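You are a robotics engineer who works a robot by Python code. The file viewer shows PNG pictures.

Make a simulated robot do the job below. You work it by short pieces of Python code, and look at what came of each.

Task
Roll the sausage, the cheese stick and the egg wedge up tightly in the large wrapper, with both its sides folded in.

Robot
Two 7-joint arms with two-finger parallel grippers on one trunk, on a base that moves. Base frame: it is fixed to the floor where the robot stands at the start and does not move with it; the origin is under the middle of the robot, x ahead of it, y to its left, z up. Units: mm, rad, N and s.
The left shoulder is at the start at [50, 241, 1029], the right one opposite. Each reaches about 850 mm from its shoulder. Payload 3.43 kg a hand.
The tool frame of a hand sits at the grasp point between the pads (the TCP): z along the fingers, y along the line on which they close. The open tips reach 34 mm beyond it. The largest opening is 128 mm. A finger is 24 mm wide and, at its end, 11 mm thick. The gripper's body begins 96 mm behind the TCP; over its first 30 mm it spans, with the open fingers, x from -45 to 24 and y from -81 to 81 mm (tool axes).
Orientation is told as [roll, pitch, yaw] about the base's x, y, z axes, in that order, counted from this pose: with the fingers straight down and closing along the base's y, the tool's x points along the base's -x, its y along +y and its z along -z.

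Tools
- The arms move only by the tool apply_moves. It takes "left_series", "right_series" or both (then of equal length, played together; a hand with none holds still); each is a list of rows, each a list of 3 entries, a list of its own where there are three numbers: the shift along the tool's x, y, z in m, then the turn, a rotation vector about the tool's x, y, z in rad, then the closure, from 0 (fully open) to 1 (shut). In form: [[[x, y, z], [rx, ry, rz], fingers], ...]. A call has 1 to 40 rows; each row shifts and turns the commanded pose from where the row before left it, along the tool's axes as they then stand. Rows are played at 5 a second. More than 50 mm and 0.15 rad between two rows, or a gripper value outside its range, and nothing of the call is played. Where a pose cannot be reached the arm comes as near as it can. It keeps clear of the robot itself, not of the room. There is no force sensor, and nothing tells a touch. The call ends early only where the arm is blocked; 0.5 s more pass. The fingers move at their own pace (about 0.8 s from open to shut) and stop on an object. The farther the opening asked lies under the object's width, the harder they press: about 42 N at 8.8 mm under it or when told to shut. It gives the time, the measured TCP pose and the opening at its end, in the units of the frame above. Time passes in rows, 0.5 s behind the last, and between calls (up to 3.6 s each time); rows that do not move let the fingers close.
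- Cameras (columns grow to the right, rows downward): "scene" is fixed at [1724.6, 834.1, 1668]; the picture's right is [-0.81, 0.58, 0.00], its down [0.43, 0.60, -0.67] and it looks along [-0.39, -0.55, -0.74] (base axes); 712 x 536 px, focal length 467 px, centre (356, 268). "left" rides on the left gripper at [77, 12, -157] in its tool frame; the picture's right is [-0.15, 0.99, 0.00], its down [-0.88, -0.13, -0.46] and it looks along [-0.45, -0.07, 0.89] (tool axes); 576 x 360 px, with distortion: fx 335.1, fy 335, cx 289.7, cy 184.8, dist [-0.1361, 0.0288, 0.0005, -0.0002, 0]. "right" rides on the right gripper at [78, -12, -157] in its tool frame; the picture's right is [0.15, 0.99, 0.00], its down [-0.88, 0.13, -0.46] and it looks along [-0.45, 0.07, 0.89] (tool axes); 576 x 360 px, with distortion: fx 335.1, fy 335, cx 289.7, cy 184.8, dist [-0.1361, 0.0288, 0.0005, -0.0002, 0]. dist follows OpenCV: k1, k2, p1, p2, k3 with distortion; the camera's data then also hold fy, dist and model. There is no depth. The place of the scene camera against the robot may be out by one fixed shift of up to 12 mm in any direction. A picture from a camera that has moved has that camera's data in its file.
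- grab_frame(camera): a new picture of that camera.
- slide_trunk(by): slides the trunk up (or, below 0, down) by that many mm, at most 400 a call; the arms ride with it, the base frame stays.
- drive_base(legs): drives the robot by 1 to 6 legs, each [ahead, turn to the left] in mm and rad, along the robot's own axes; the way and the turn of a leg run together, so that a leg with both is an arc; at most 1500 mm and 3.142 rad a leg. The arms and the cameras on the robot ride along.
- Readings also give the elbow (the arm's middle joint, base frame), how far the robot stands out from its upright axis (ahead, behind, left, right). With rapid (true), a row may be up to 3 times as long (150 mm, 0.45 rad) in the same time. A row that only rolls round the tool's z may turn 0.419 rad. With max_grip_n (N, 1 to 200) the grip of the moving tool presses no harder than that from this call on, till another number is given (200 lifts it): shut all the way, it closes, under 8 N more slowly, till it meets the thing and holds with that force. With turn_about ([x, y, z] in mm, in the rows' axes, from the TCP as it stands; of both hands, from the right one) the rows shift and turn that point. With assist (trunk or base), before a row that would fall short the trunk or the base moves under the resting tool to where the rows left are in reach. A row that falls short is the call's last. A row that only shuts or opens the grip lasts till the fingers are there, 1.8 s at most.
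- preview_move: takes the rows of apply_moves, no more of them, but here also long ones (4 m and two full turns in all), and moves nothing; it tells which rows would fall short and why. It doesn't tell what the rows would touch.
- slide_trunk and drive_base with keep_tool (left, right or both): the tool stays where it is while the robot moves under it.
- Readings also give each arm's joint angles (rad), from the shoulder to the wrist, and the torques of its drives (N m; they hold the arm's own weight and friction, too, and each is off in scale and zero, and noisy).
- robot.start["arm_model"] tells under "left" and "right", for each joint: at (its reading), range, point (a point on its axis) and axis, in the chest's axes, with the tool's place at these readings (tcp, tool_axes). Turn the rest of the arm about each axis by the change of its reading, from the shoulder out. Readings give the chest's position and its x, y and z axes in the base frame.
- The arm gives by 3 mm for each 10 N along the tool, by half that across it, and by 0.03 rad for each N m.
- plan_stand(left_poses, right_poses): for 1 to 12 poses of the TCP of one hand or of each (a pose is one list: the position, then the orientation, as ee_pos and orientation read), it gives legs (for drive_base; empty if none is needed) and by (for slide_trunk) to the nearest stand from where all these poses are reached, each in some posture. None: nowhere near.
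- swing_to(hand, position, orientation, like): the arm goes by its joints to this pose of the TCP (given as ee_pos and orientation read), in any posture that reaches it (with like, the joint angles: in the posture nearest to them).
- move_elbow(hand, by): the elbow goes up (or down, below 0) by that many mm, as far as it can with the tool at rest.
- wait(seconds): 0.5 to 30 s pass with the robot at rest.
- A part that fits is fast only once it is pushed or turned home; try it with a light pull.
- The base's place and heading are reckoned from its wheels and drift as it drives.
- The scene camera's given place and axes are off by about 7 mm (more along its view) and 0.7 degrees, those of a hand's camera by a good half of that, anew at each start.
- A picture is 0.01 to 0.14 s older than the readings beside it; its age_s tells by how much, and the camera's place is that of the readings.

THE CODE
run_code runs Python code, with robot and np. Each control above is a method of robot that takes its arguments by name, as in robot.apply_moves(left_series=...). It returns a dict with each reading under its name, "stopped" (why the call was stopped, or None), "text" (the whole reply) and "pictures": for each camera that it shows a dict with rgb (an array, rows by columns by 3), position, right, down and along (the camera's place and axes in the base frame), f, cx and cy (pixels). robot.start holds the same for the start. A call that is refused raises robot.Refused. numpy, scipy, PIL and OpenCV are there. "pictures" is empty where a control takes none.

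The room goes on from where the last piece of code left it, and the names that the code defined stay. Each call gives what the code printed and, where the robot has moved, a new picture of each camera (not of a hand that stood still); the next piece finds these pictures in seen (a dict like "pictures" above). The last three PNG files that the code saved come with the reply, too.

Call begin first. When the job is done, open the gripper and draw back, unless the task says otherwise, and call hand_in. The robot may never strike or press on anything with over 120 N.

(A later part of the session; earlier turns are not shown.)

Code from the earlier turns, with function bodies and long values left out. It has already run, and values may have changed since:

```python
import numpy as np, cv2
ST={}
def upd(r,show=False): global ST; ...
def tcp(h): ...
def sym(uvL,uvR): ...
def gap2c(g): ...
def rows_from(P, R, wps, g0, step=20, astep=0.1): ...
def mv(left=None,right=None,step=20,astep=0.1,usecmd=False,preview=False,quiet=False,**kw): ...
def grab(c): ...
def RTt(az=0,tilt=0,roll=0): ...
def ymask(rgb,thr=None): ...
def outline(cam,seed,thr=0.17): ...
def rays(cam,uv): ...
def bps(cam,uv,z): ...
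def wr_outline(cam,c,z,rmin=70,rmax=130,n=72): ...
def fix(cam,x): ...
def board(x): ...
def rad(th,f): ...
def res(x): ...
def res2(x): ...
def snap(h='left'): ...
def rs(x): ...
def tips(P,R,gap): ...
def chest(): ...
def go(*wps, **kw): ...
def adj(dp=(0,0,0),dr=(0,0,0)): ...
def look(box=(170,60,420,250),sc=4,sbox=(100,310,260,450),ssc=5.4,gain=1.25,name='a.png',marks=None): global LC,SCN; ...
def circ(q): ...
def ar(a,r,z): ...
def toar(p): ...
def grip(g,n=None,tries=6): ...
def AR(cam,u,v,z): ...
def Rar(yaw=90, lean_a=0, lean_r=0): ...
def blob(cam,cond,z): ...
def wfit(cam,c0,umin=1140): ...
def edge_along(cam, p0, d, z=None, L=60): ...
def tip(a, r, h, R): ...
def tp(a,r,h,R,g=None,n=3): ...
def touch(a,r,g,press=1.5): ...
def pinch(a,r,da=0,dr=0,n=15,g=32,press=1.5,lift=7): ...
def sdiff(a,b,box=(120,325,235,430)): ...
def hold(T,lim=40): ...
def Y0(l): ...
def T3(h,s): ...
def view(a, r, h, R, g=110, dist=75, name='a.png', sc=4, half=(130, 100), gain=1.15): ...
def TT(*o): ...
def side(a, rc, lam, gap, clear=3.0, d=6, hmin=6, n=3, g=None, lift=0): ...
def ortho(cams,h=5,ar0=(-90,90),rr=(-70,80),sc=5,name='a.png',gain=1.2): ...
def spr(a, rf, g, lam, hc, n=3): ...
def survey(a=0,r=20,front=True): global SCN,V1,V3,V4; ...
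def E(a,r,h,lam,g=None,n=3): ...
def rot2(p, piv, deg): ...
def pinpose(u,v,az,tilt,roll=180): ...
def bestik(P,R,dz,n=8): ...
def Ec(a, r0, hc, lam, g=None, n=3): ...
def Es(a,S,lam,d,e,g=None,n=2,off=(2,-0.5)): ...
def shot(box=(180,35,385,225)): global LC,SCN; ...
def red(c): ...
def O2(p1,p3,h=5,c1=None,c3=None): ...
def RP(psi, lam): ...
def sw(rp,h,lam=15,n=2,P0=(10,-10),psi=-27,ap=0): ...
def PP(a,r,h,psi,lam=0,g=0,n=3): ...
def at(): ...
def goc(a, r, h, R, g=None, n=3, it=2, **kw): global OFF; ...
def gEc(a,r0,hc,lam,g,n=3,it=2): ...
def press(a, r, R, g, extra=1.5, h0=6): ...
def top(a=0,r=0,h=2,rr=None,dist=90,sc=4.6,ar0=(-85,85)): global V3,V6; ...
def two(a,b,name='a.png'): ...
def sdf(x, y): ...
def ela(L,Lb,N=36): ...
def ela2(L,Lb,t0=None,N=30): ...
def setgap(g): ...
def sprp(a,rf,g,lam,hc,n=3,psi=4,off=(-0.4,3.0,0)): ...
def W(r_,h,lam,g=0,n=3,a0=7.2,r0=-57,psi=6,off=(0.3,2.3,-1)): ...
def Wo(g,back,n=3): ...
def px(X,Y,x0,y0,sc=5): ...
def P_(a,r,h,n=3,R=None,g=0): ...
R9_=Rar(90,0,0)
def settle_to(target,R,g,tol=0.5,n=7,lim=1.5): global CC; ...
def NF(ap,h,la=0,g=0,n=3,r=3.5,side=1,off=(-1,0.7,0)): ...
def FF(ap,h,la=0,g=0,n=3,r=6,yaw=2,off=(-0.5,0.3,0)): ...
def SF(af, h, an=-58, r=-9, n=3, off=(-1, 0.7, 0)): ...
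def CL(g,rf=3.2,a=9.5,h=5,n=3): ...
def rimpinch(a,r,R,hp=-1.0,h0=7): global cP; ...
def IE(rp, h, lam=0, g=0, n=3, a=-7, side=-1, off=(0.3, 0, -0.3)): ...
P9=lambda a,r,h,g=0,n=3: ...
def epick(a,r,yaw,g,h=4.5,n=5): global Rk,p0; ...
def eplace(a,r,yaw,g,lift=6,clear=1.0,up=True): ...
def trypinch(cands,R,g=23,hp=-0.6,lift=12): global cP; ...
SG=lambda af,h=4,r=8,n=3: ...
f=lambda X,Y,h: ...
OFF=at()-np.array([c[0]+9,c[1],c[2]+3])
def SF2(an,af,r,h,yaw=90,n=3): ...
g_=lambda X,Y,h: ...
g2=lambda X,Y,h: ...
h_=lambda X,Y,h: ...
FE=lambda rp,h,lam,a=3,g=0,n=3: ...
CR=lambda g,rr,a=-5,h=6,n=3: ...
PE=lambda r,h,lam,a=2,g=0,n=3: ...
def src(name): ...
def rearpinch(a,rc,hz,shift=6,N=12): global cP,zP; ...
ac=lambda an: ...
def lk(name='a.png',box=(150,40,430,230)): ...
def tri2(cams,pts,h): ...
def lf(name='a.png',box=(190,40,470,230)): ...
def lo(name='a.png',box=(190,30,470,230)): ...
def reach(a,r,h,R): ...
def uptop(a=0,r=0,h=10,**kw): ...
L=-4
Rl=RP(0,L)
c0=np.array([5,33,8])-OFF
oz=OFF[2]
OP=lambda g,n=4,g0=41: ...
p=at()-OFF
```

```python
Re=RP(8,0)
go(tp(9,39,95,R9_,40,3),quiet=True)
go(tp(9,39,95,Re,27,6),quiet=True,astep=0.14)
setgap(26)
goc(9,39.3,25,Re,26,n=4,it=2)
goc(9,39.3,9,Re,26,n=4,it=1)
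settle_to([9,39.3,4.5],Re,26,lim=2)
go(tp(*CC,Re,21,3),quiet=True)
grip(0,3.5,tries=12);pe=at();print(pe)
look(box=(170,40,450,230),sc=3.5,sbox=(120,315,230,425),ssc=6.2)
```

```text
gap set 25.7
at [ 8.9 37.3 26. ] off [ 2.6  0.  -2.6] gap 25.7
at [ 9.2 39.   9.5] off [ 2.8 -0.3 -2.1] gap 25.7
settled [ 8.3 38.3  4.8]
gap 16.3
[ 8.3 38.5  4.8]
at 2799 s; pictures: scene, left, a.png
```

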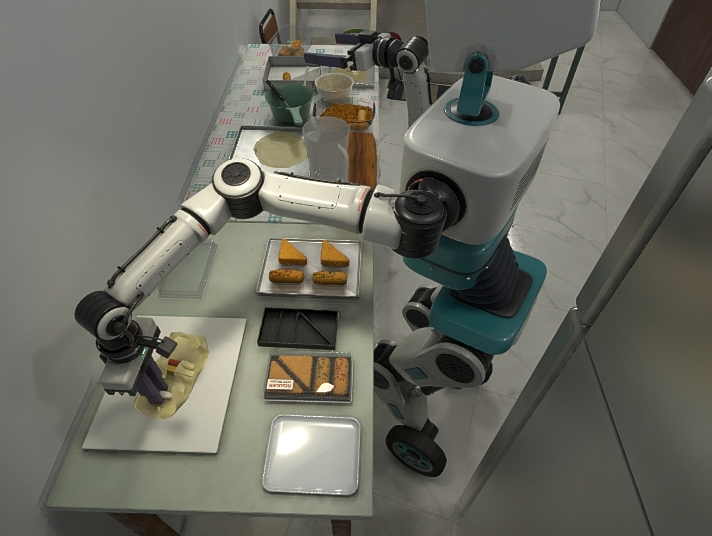

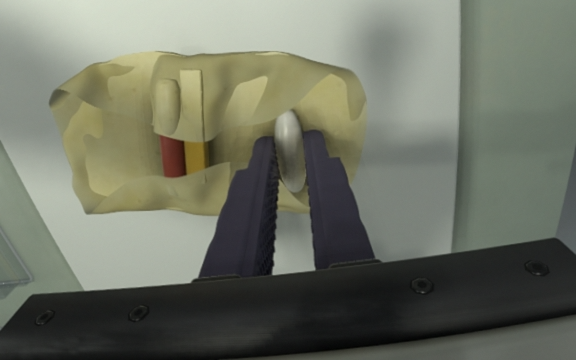

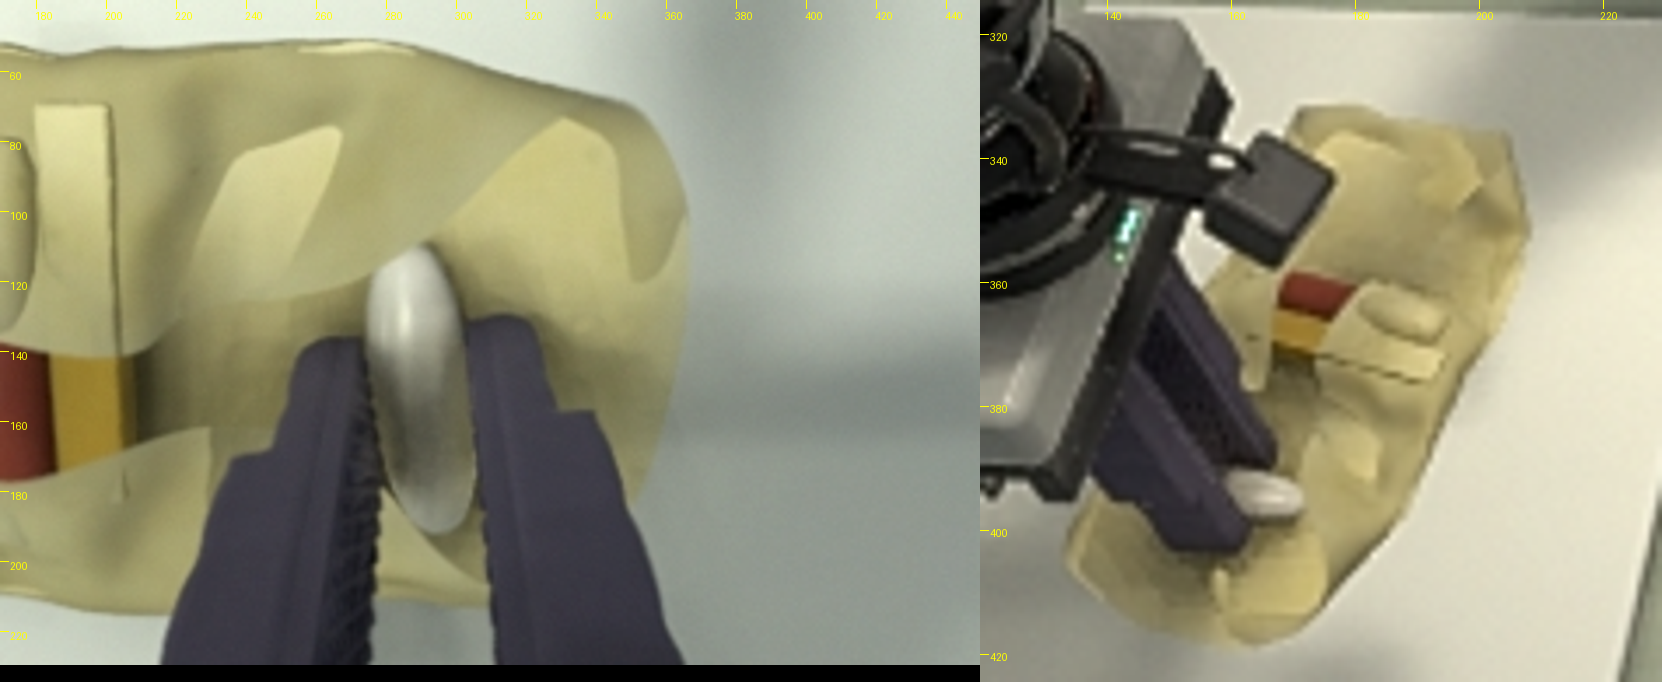

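```python
oE=pe-CC
EG=lambda a,r,h,psi,n=4,lam=0,g=0: tp(a-oE[0],r-oE[1],h-oE[2],RP(psi,lam),g,n)
go(EG(7,38,5.6,7,2),EG(5.5,28,5.6,3,6),quiet=True);print(at())
look(box=(170,40,450,230),sc=3.5,sbox=(120,315,230,425),ssc=6.2)
```

```text
[ 5.4 28.8  4.9]
at 2800 s; pictures: scene, left, a.png
```

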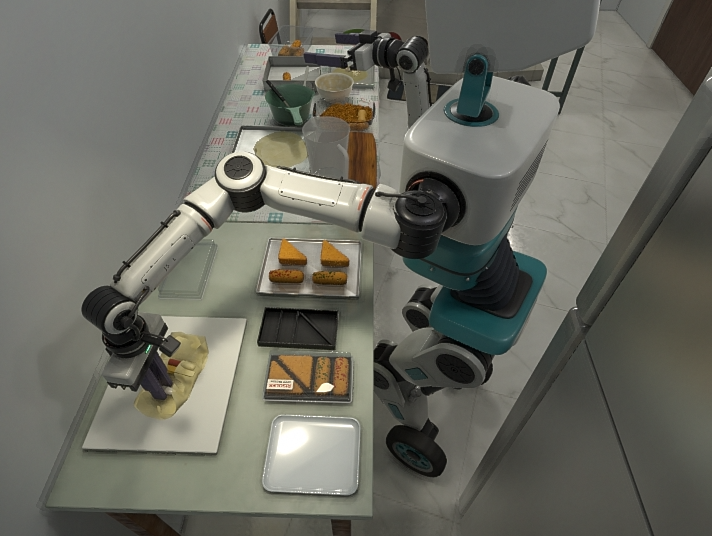

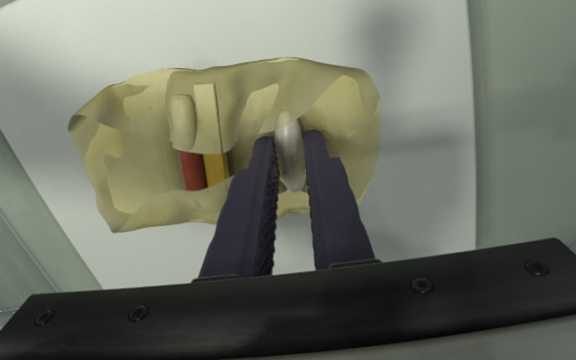

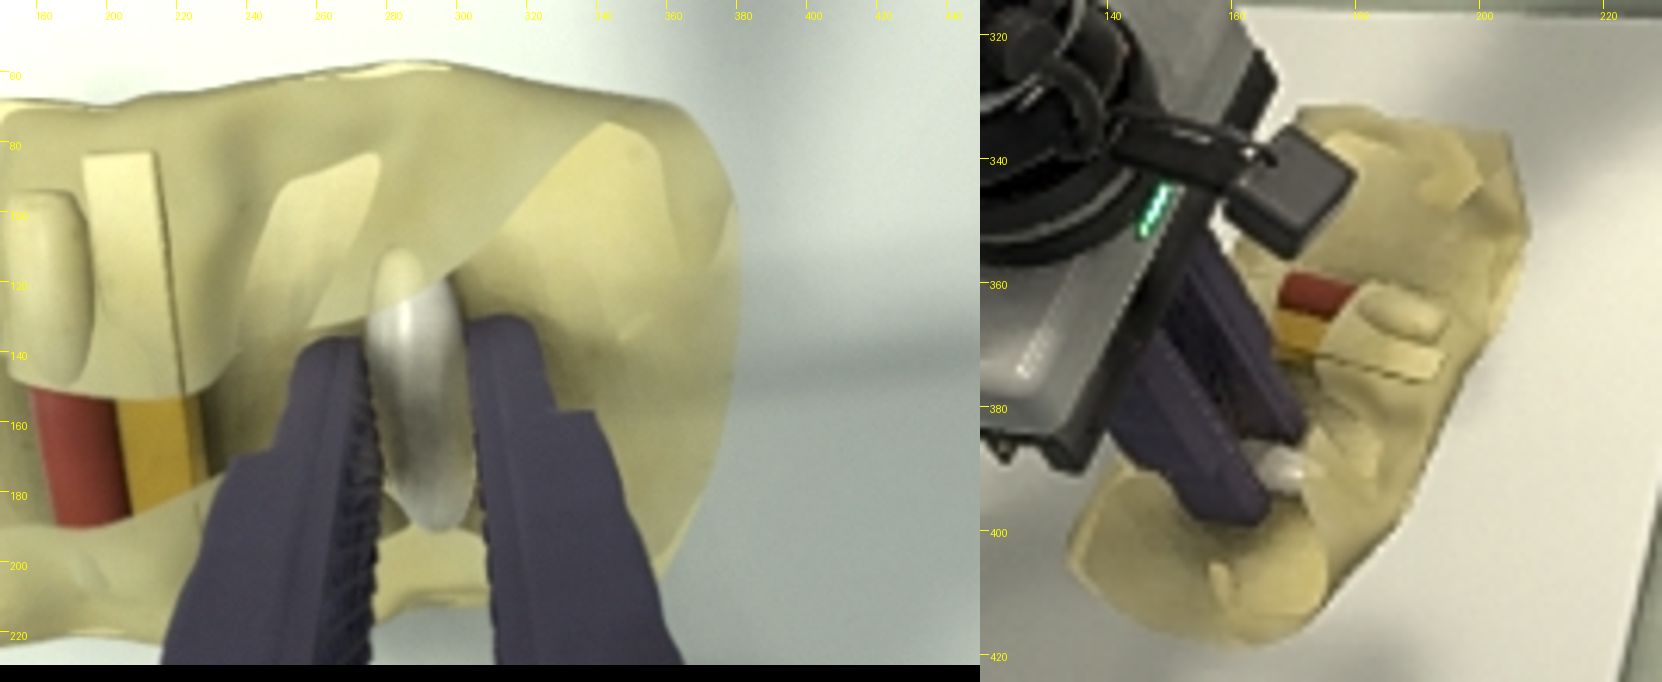

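```python
go(EG(6.5,20,5.6,0,6),quiet=True);print(at())
look(box=(210,70,390,230),sc=5,sbox=(130,340,210,420),ssc=10)
```

```text
[ 6.1 20.7  5.3]
at 2802 s; pictures: scene, left, a.png
```

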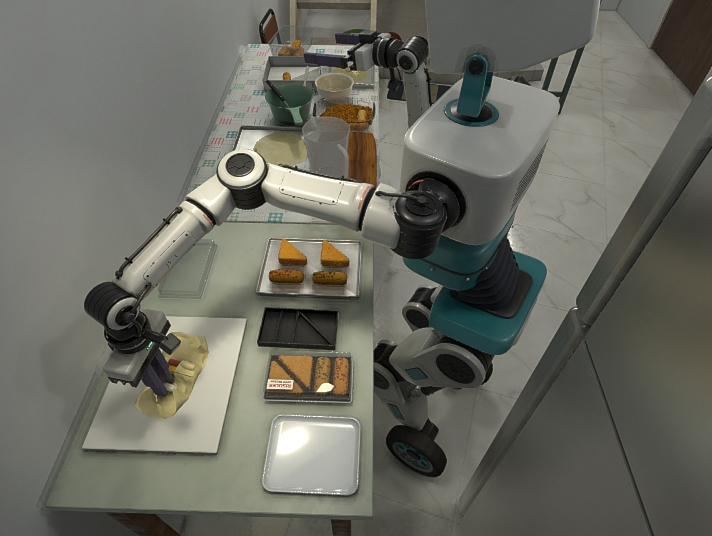

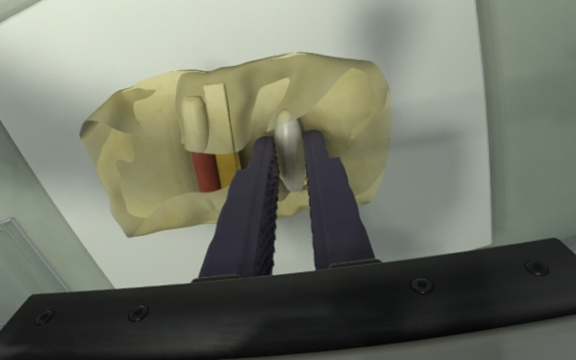

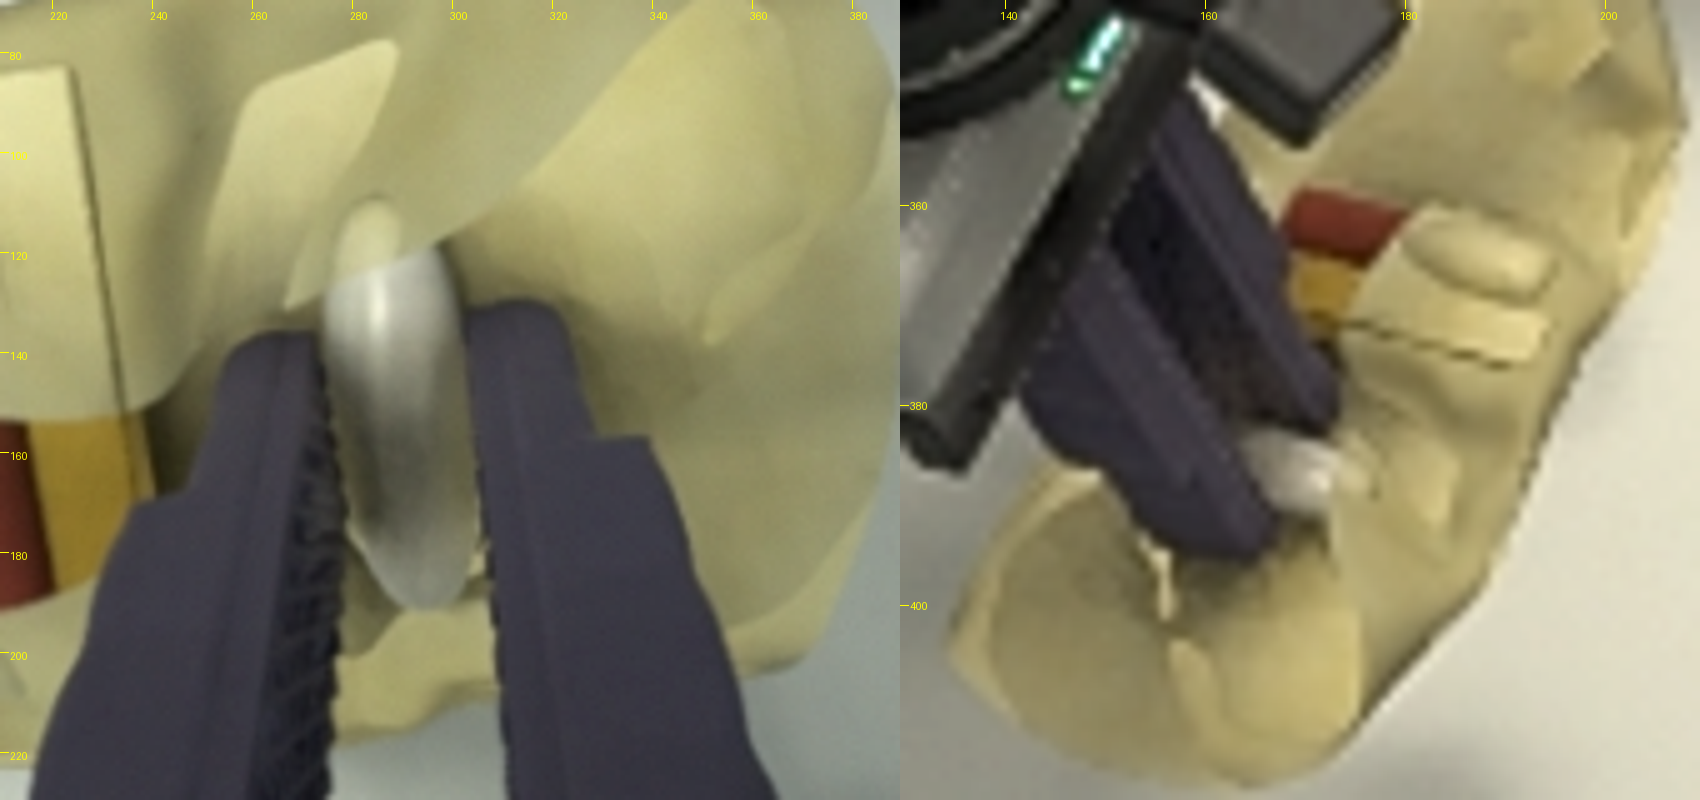

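```python
go(EG(6,30,5.8,3,5),EG(9,42,6,7,5),EG(11,50,8,7,4),EG(11,52,28,4,4),quiet=True);print(at(),ST['left_finger_gap'])
go(EG(4,-19,36,-2.5,8),quiet=True);print(at())
look(box=(170,40,450,230),sc=3.5,sbox=(120,315,230,425),ssc=6.2)
```

```text
[11.2 53.  27.4] 16.3
[  4.2 -17.1  36.8]
at 2808 s; pictures: scene, left, a.png
```

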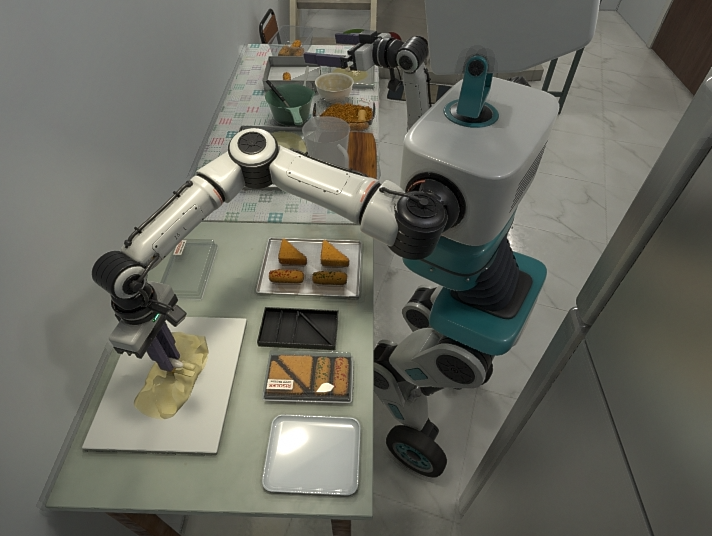

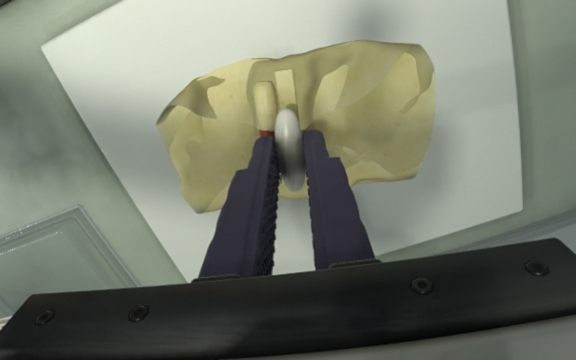

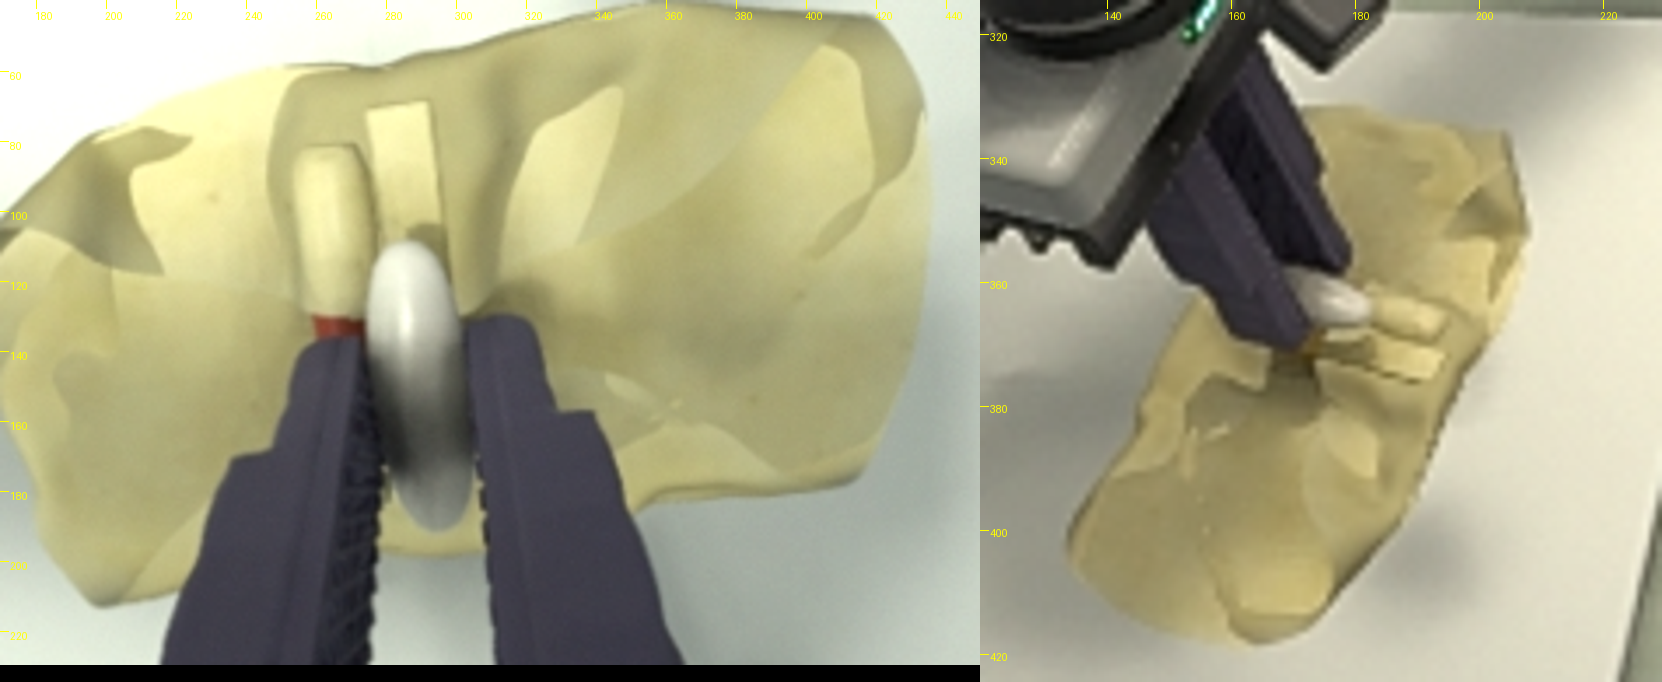

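```python
Rq=RP(-2.5,0)
goc(1,-20.5,24,Rq,0,n=4,it=2)
settle_to([1,-20.5,17.6],Rq,0,lim=1.3,n=10)
grip(21,5,tries=4)
upd(robot.wait(seconds=1))
look(box=(210,70,390,230),sc=5,sbox=(130,330,210,410),ssc=10,name='b.png')
setgap(27)
go(tp(CC[0],CC[1],50,Rq,27,4),quiet=True)
uptop(0,-12,h=15)
```

```text
at [  0.6 -20.8  24.9] off [ 2.8  0.  -2.1] gap 16.3
settled [  0.7 -20.2  17.9]
gap 21.9
gap set 26.4
at 2823 s; pictures: scene, left, b.png, a.png
```

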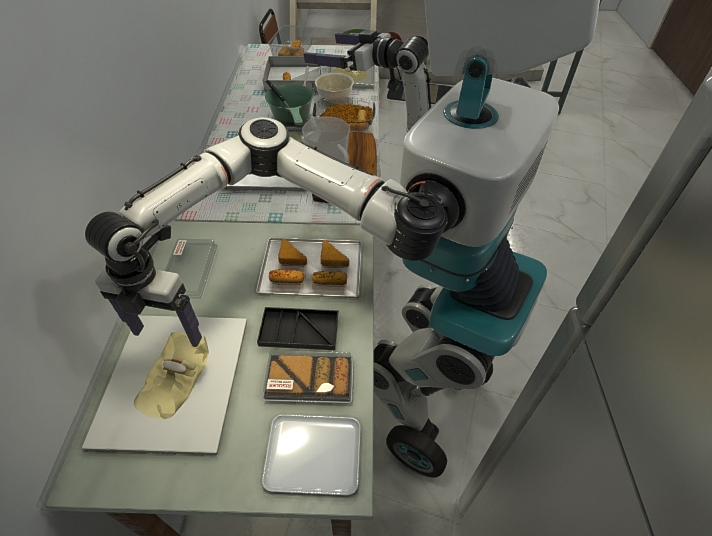

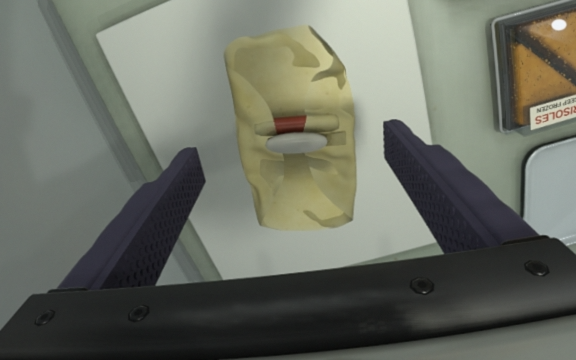

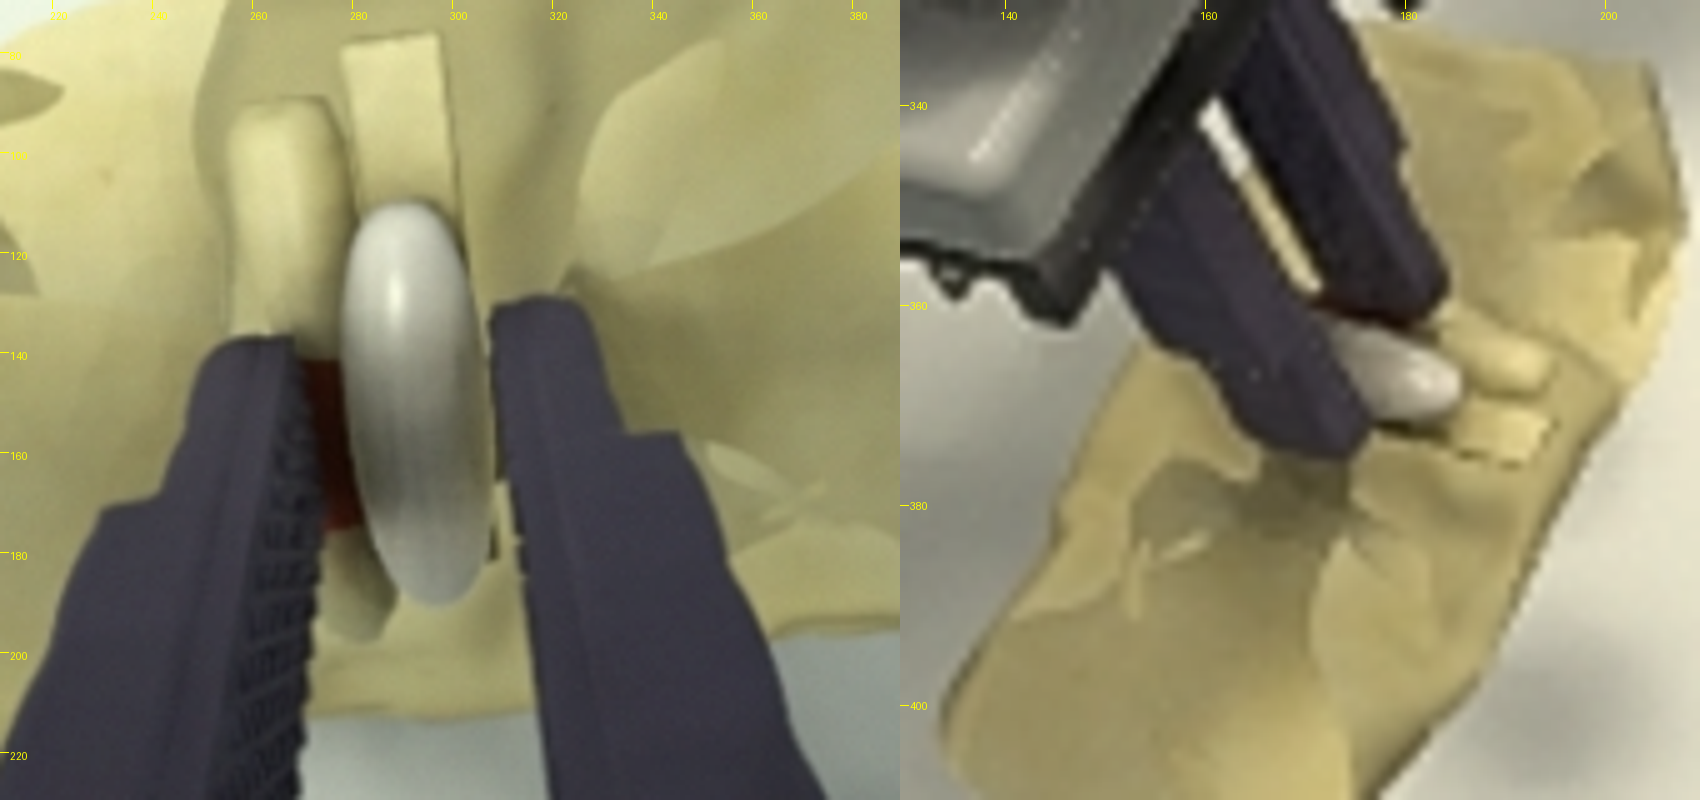

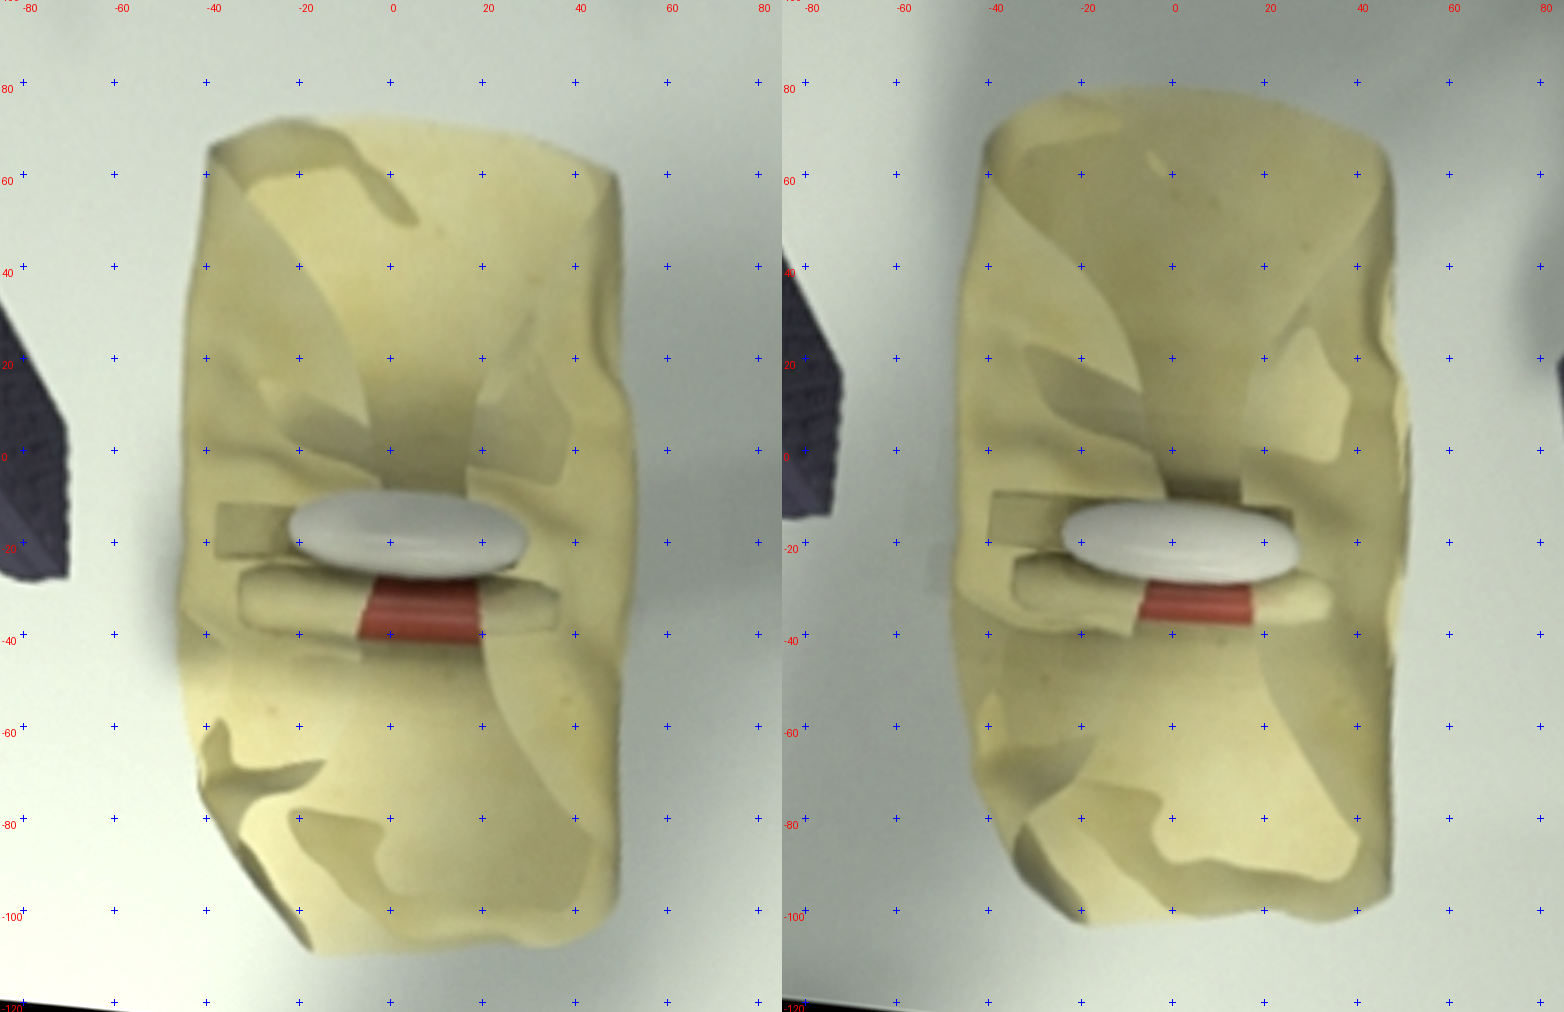

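```python
def rim_down(a,r,L):
    global cR
    go(tp(a,r,40,Y0(L),24,4),quiet=True,max_grip_n=200);setgap(23)
    goc(a,r,18,Y0(L),23,n=3,it=1)
    goc(a,r,7,Y0(L),23,n=4,it=2)
    cR=np.array([a,r,7])-OFF
def rim_close(s,z=-1.7,lift=14):
    # s=+1: front rim (inward is +r); s=-1: rear rim
    c=cR
    go(tp(c[0],c[1],2.5,Y0(3*s),23,2),tp(c[0],c[1],0,Y0(3*s),23,2),tp(c[0],c[1],z,Y0(3*s),23,2),quiet=True);print('down',at())
    go(tp(c[0],c[1]+4.5*s,z,Y0(3*s),14,3),tp(c[0],c[1]+4.5*s,z,Y0(3*s),13,2),quiet=True,max_grip_n=15)
    go(tp(c[0],c[1]+5*s,z,Y0(2*s),12,2),tp(c[0],c[1]+6.5*s,z,Y0(2*s),6,3),quiet=True,max_grip_n=15)
    go(tp(c[0],c[1]+8*s,z,Y0(2*s),0,3),tp(c[0],c[1]+8*s,z,Y0(2*s),0,2),quiet=True,max_grip_n=15)
    go(tp(c[0],c[1]+11*s,lift,Y0(0),0,3),quiet=True);print('up',at(),ST['left_finger_gap'])
go(tp(0,-60,95,R9_,60,4),quiet=True)
go(tp(3,-90,95,Y0(0),30,4),quiet=True,astep=0.14)
rim_down(5,-103.5,3)
look(box=(190,40,470,230),sc=3.5,sbox=(130,300,240,410),ssc=6.2)
```

```text
gap set 23.6
at [   7.1 -102.7   17.2] off [ 4.9  0.8 -2.9] gap 23.6
at [   5.2 -104.     6. ] off [ 3.5  1.1 -3.1] gap 23.6
at 2831 s; pictures: scene, left, a.png
```

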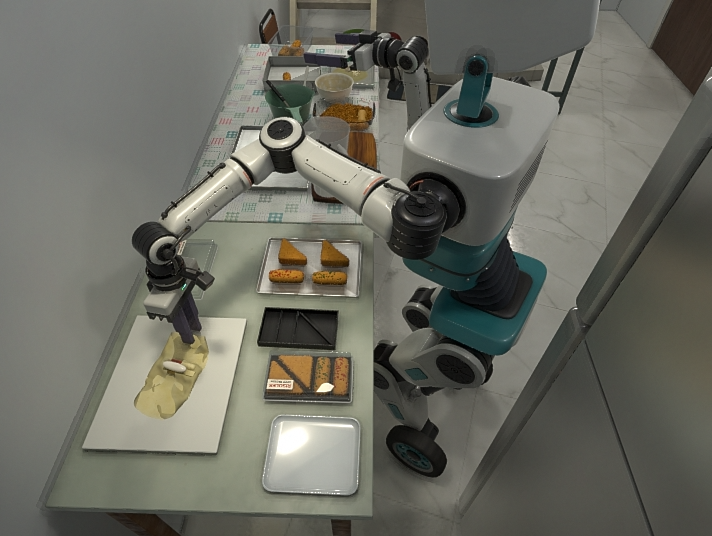

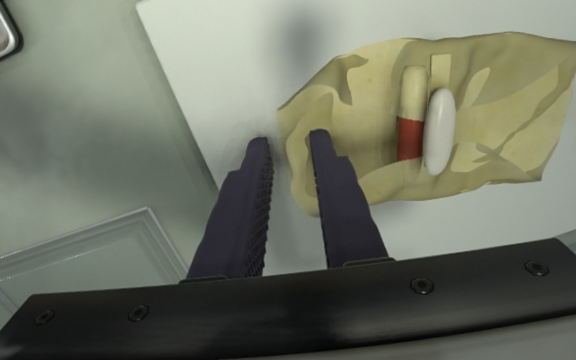

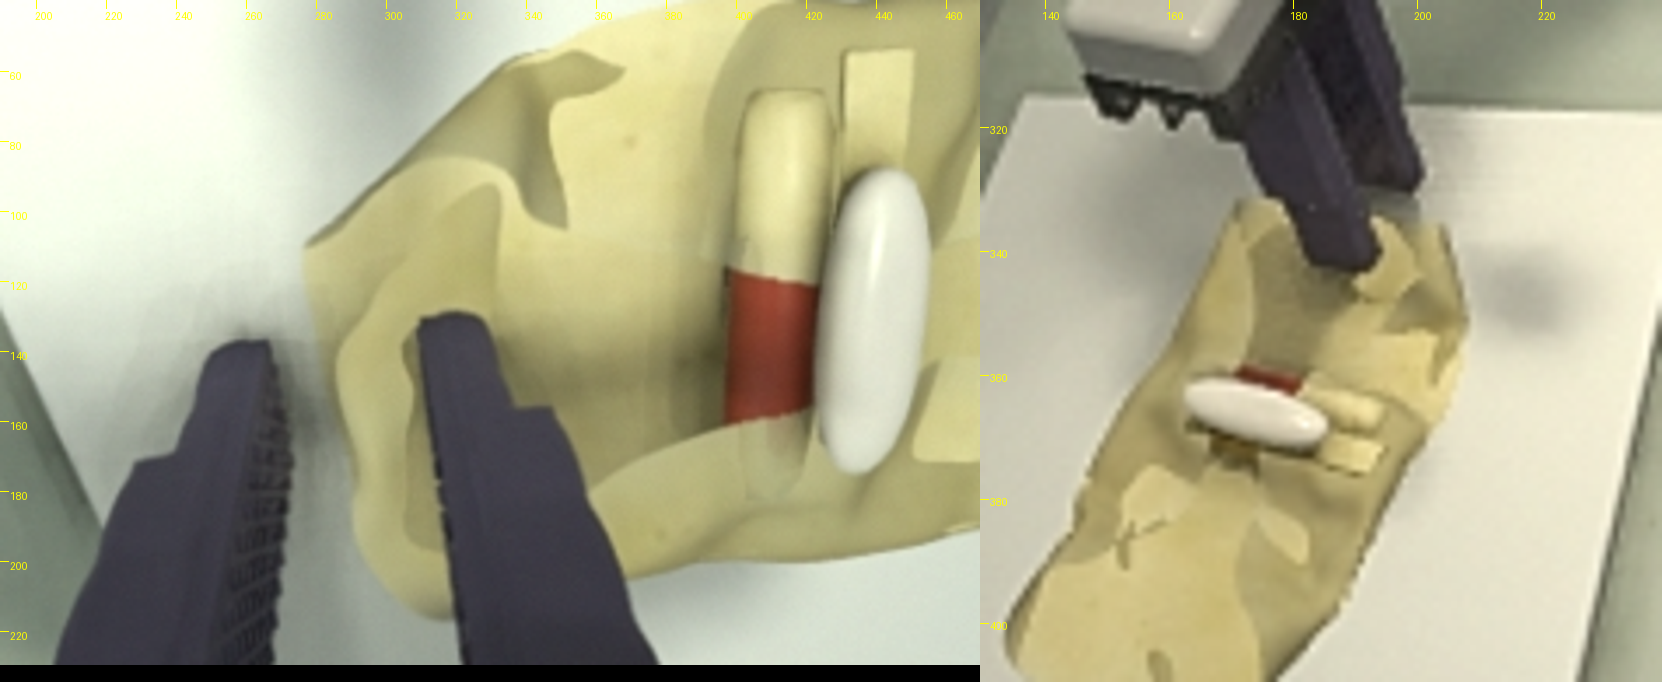

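```python
rim_close(1)
look(box=(190,40,470,230),sc=3.5,sbox=(130,300,240,410),ssc=6.2)
```

```text
down [   5.4 -103.9    0.2]
up [  3.9 -92.4  11.2] 2.5
at 2849 s; pictures: scene, left, a.png
```

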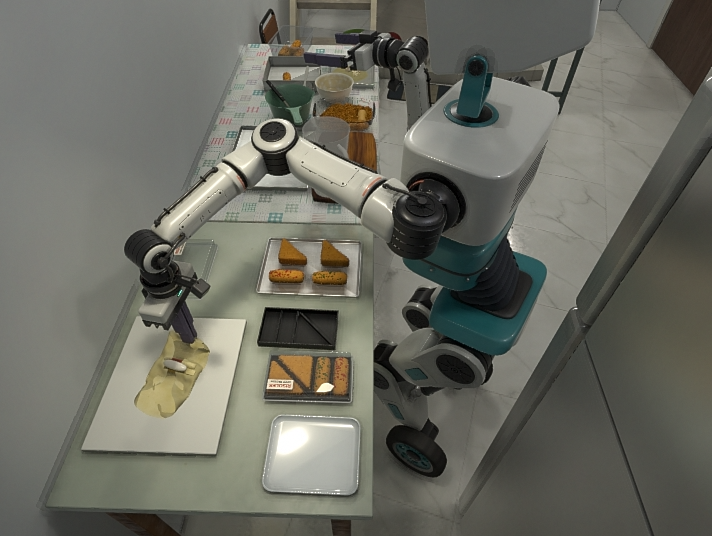

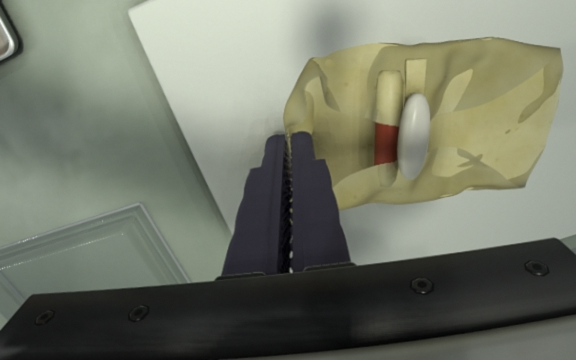

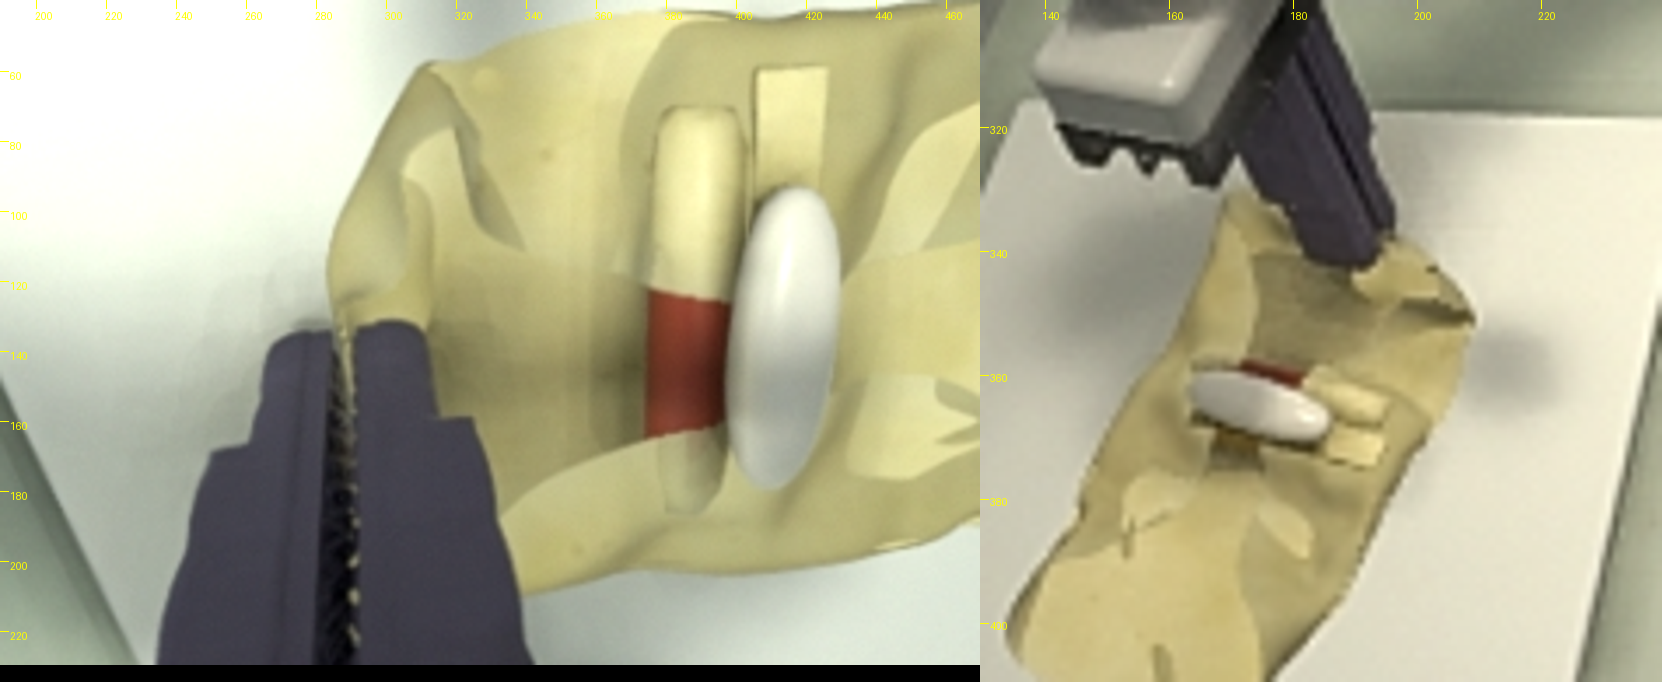

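```python
oP=(2.8,0.5,-2.6)
go(PE(-80,30,0,4),PE(-68,45,-3,4),PE(-52,54,-7,3),quiet=True)
go(PE(-36,55,-12,3),PE(-24,52,-17,3),quiet=True);print(at(),ST['left_finger_gap'])
look(box=(190,40,470,230),sc=3.5,sbox=(130,310,240,420),ssc=6.2,name='b.png')
go(PE(-13,46,-22,3),PE(-4,38,-28,3),quiet=True);print(at(),ST['left_finger_gap'])
look(box=(170,40,450,230),sc=3.5,sbox=(130,310,240,420),ssc=6.2)
```

```text
[  4.  -22.3  52.4] 2.5
[ 2.9 -3.7 39.2] 2.5
at 2855 s; pictures: scene, left, b.png, a.png
```

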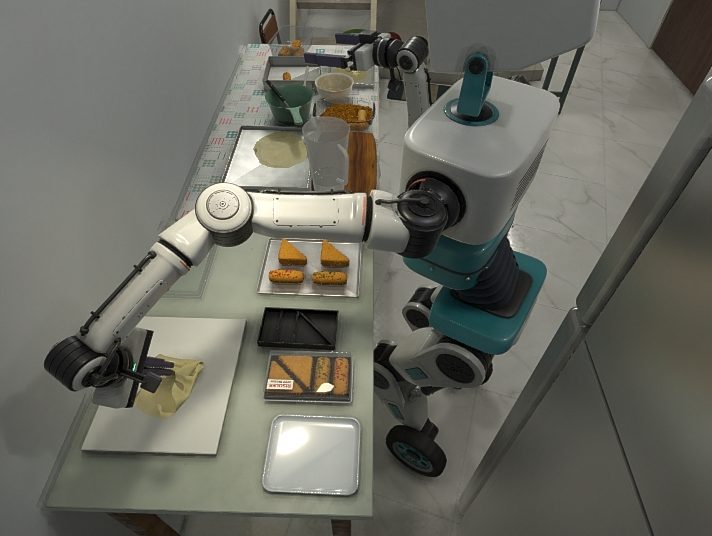

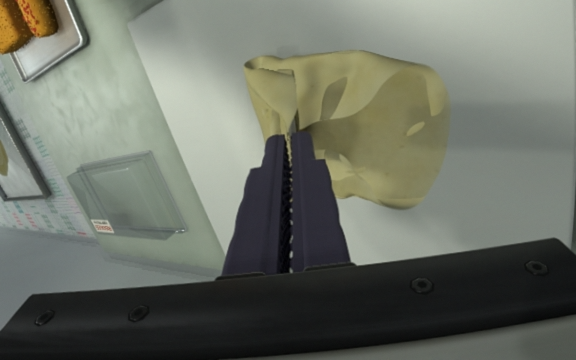

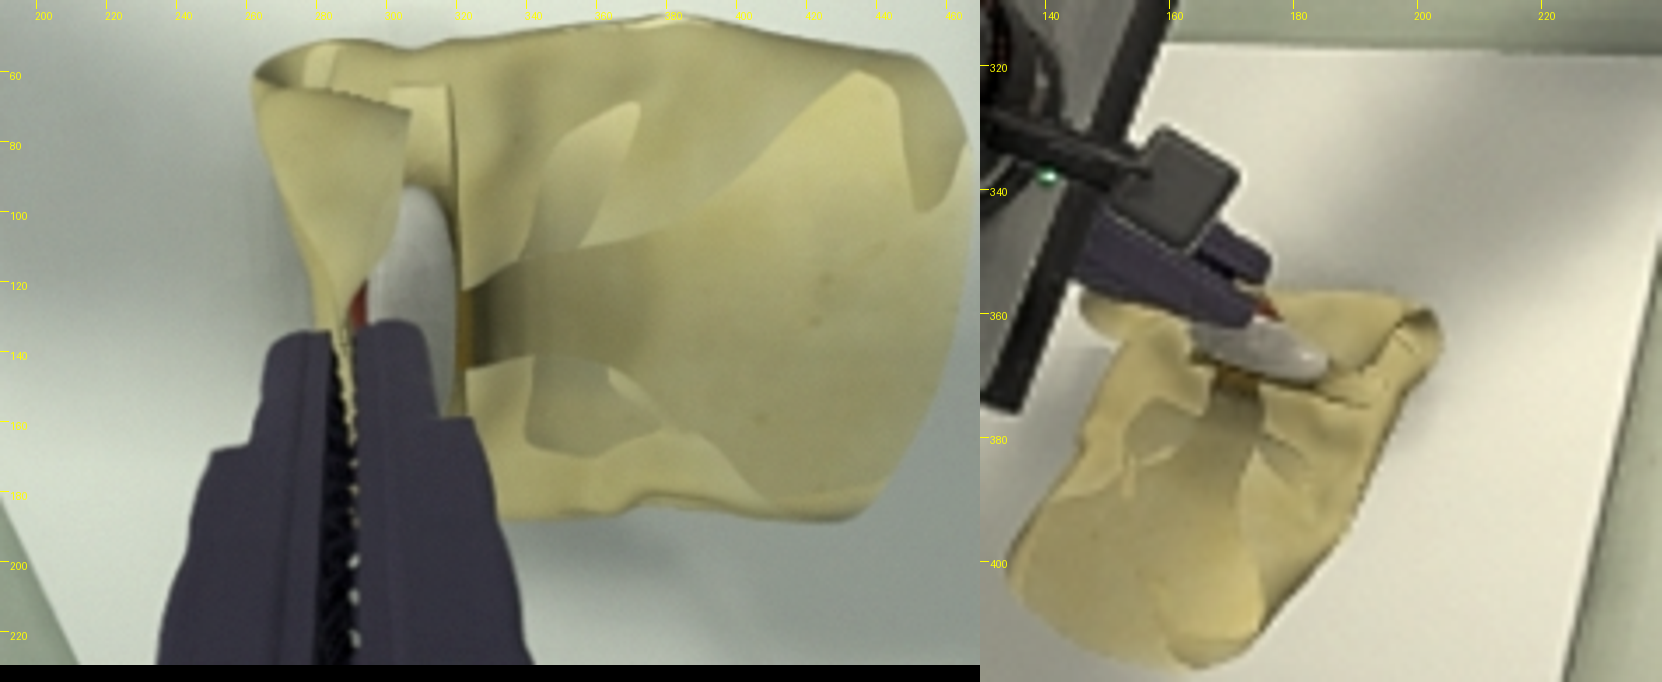

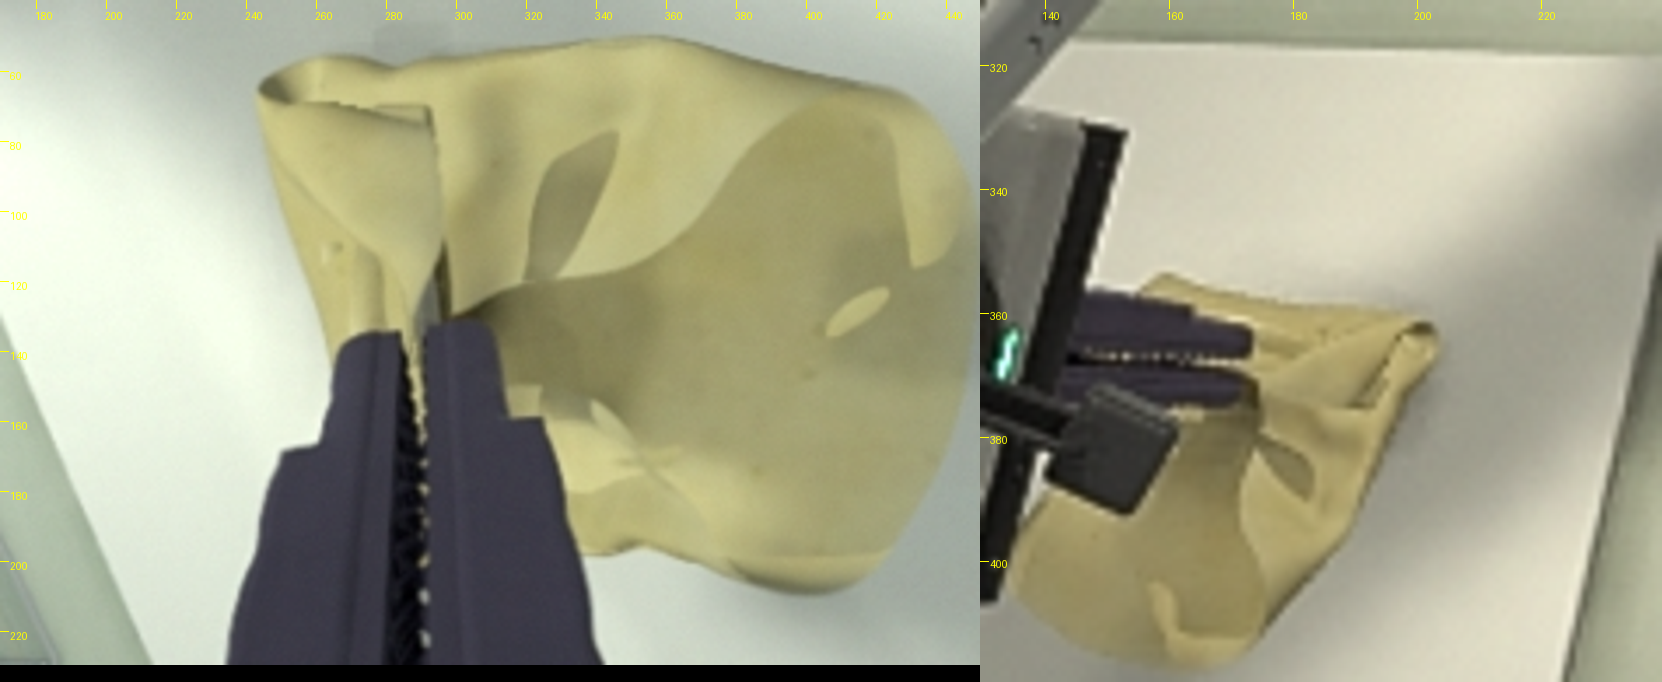

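```python
go(PE(0.5,29,-32,3),PE(1,21,-34,3),quiet=True);print(at(),ST['left_finger_gap'])
look(box=(190,40,430,220),sc=4,sbox=(130,325,225,420),ssc=7.5)
```

```text
[ 1.8  1.9 21.1] 2.5
at 2856 s; pictures: scene, left, a.png
```

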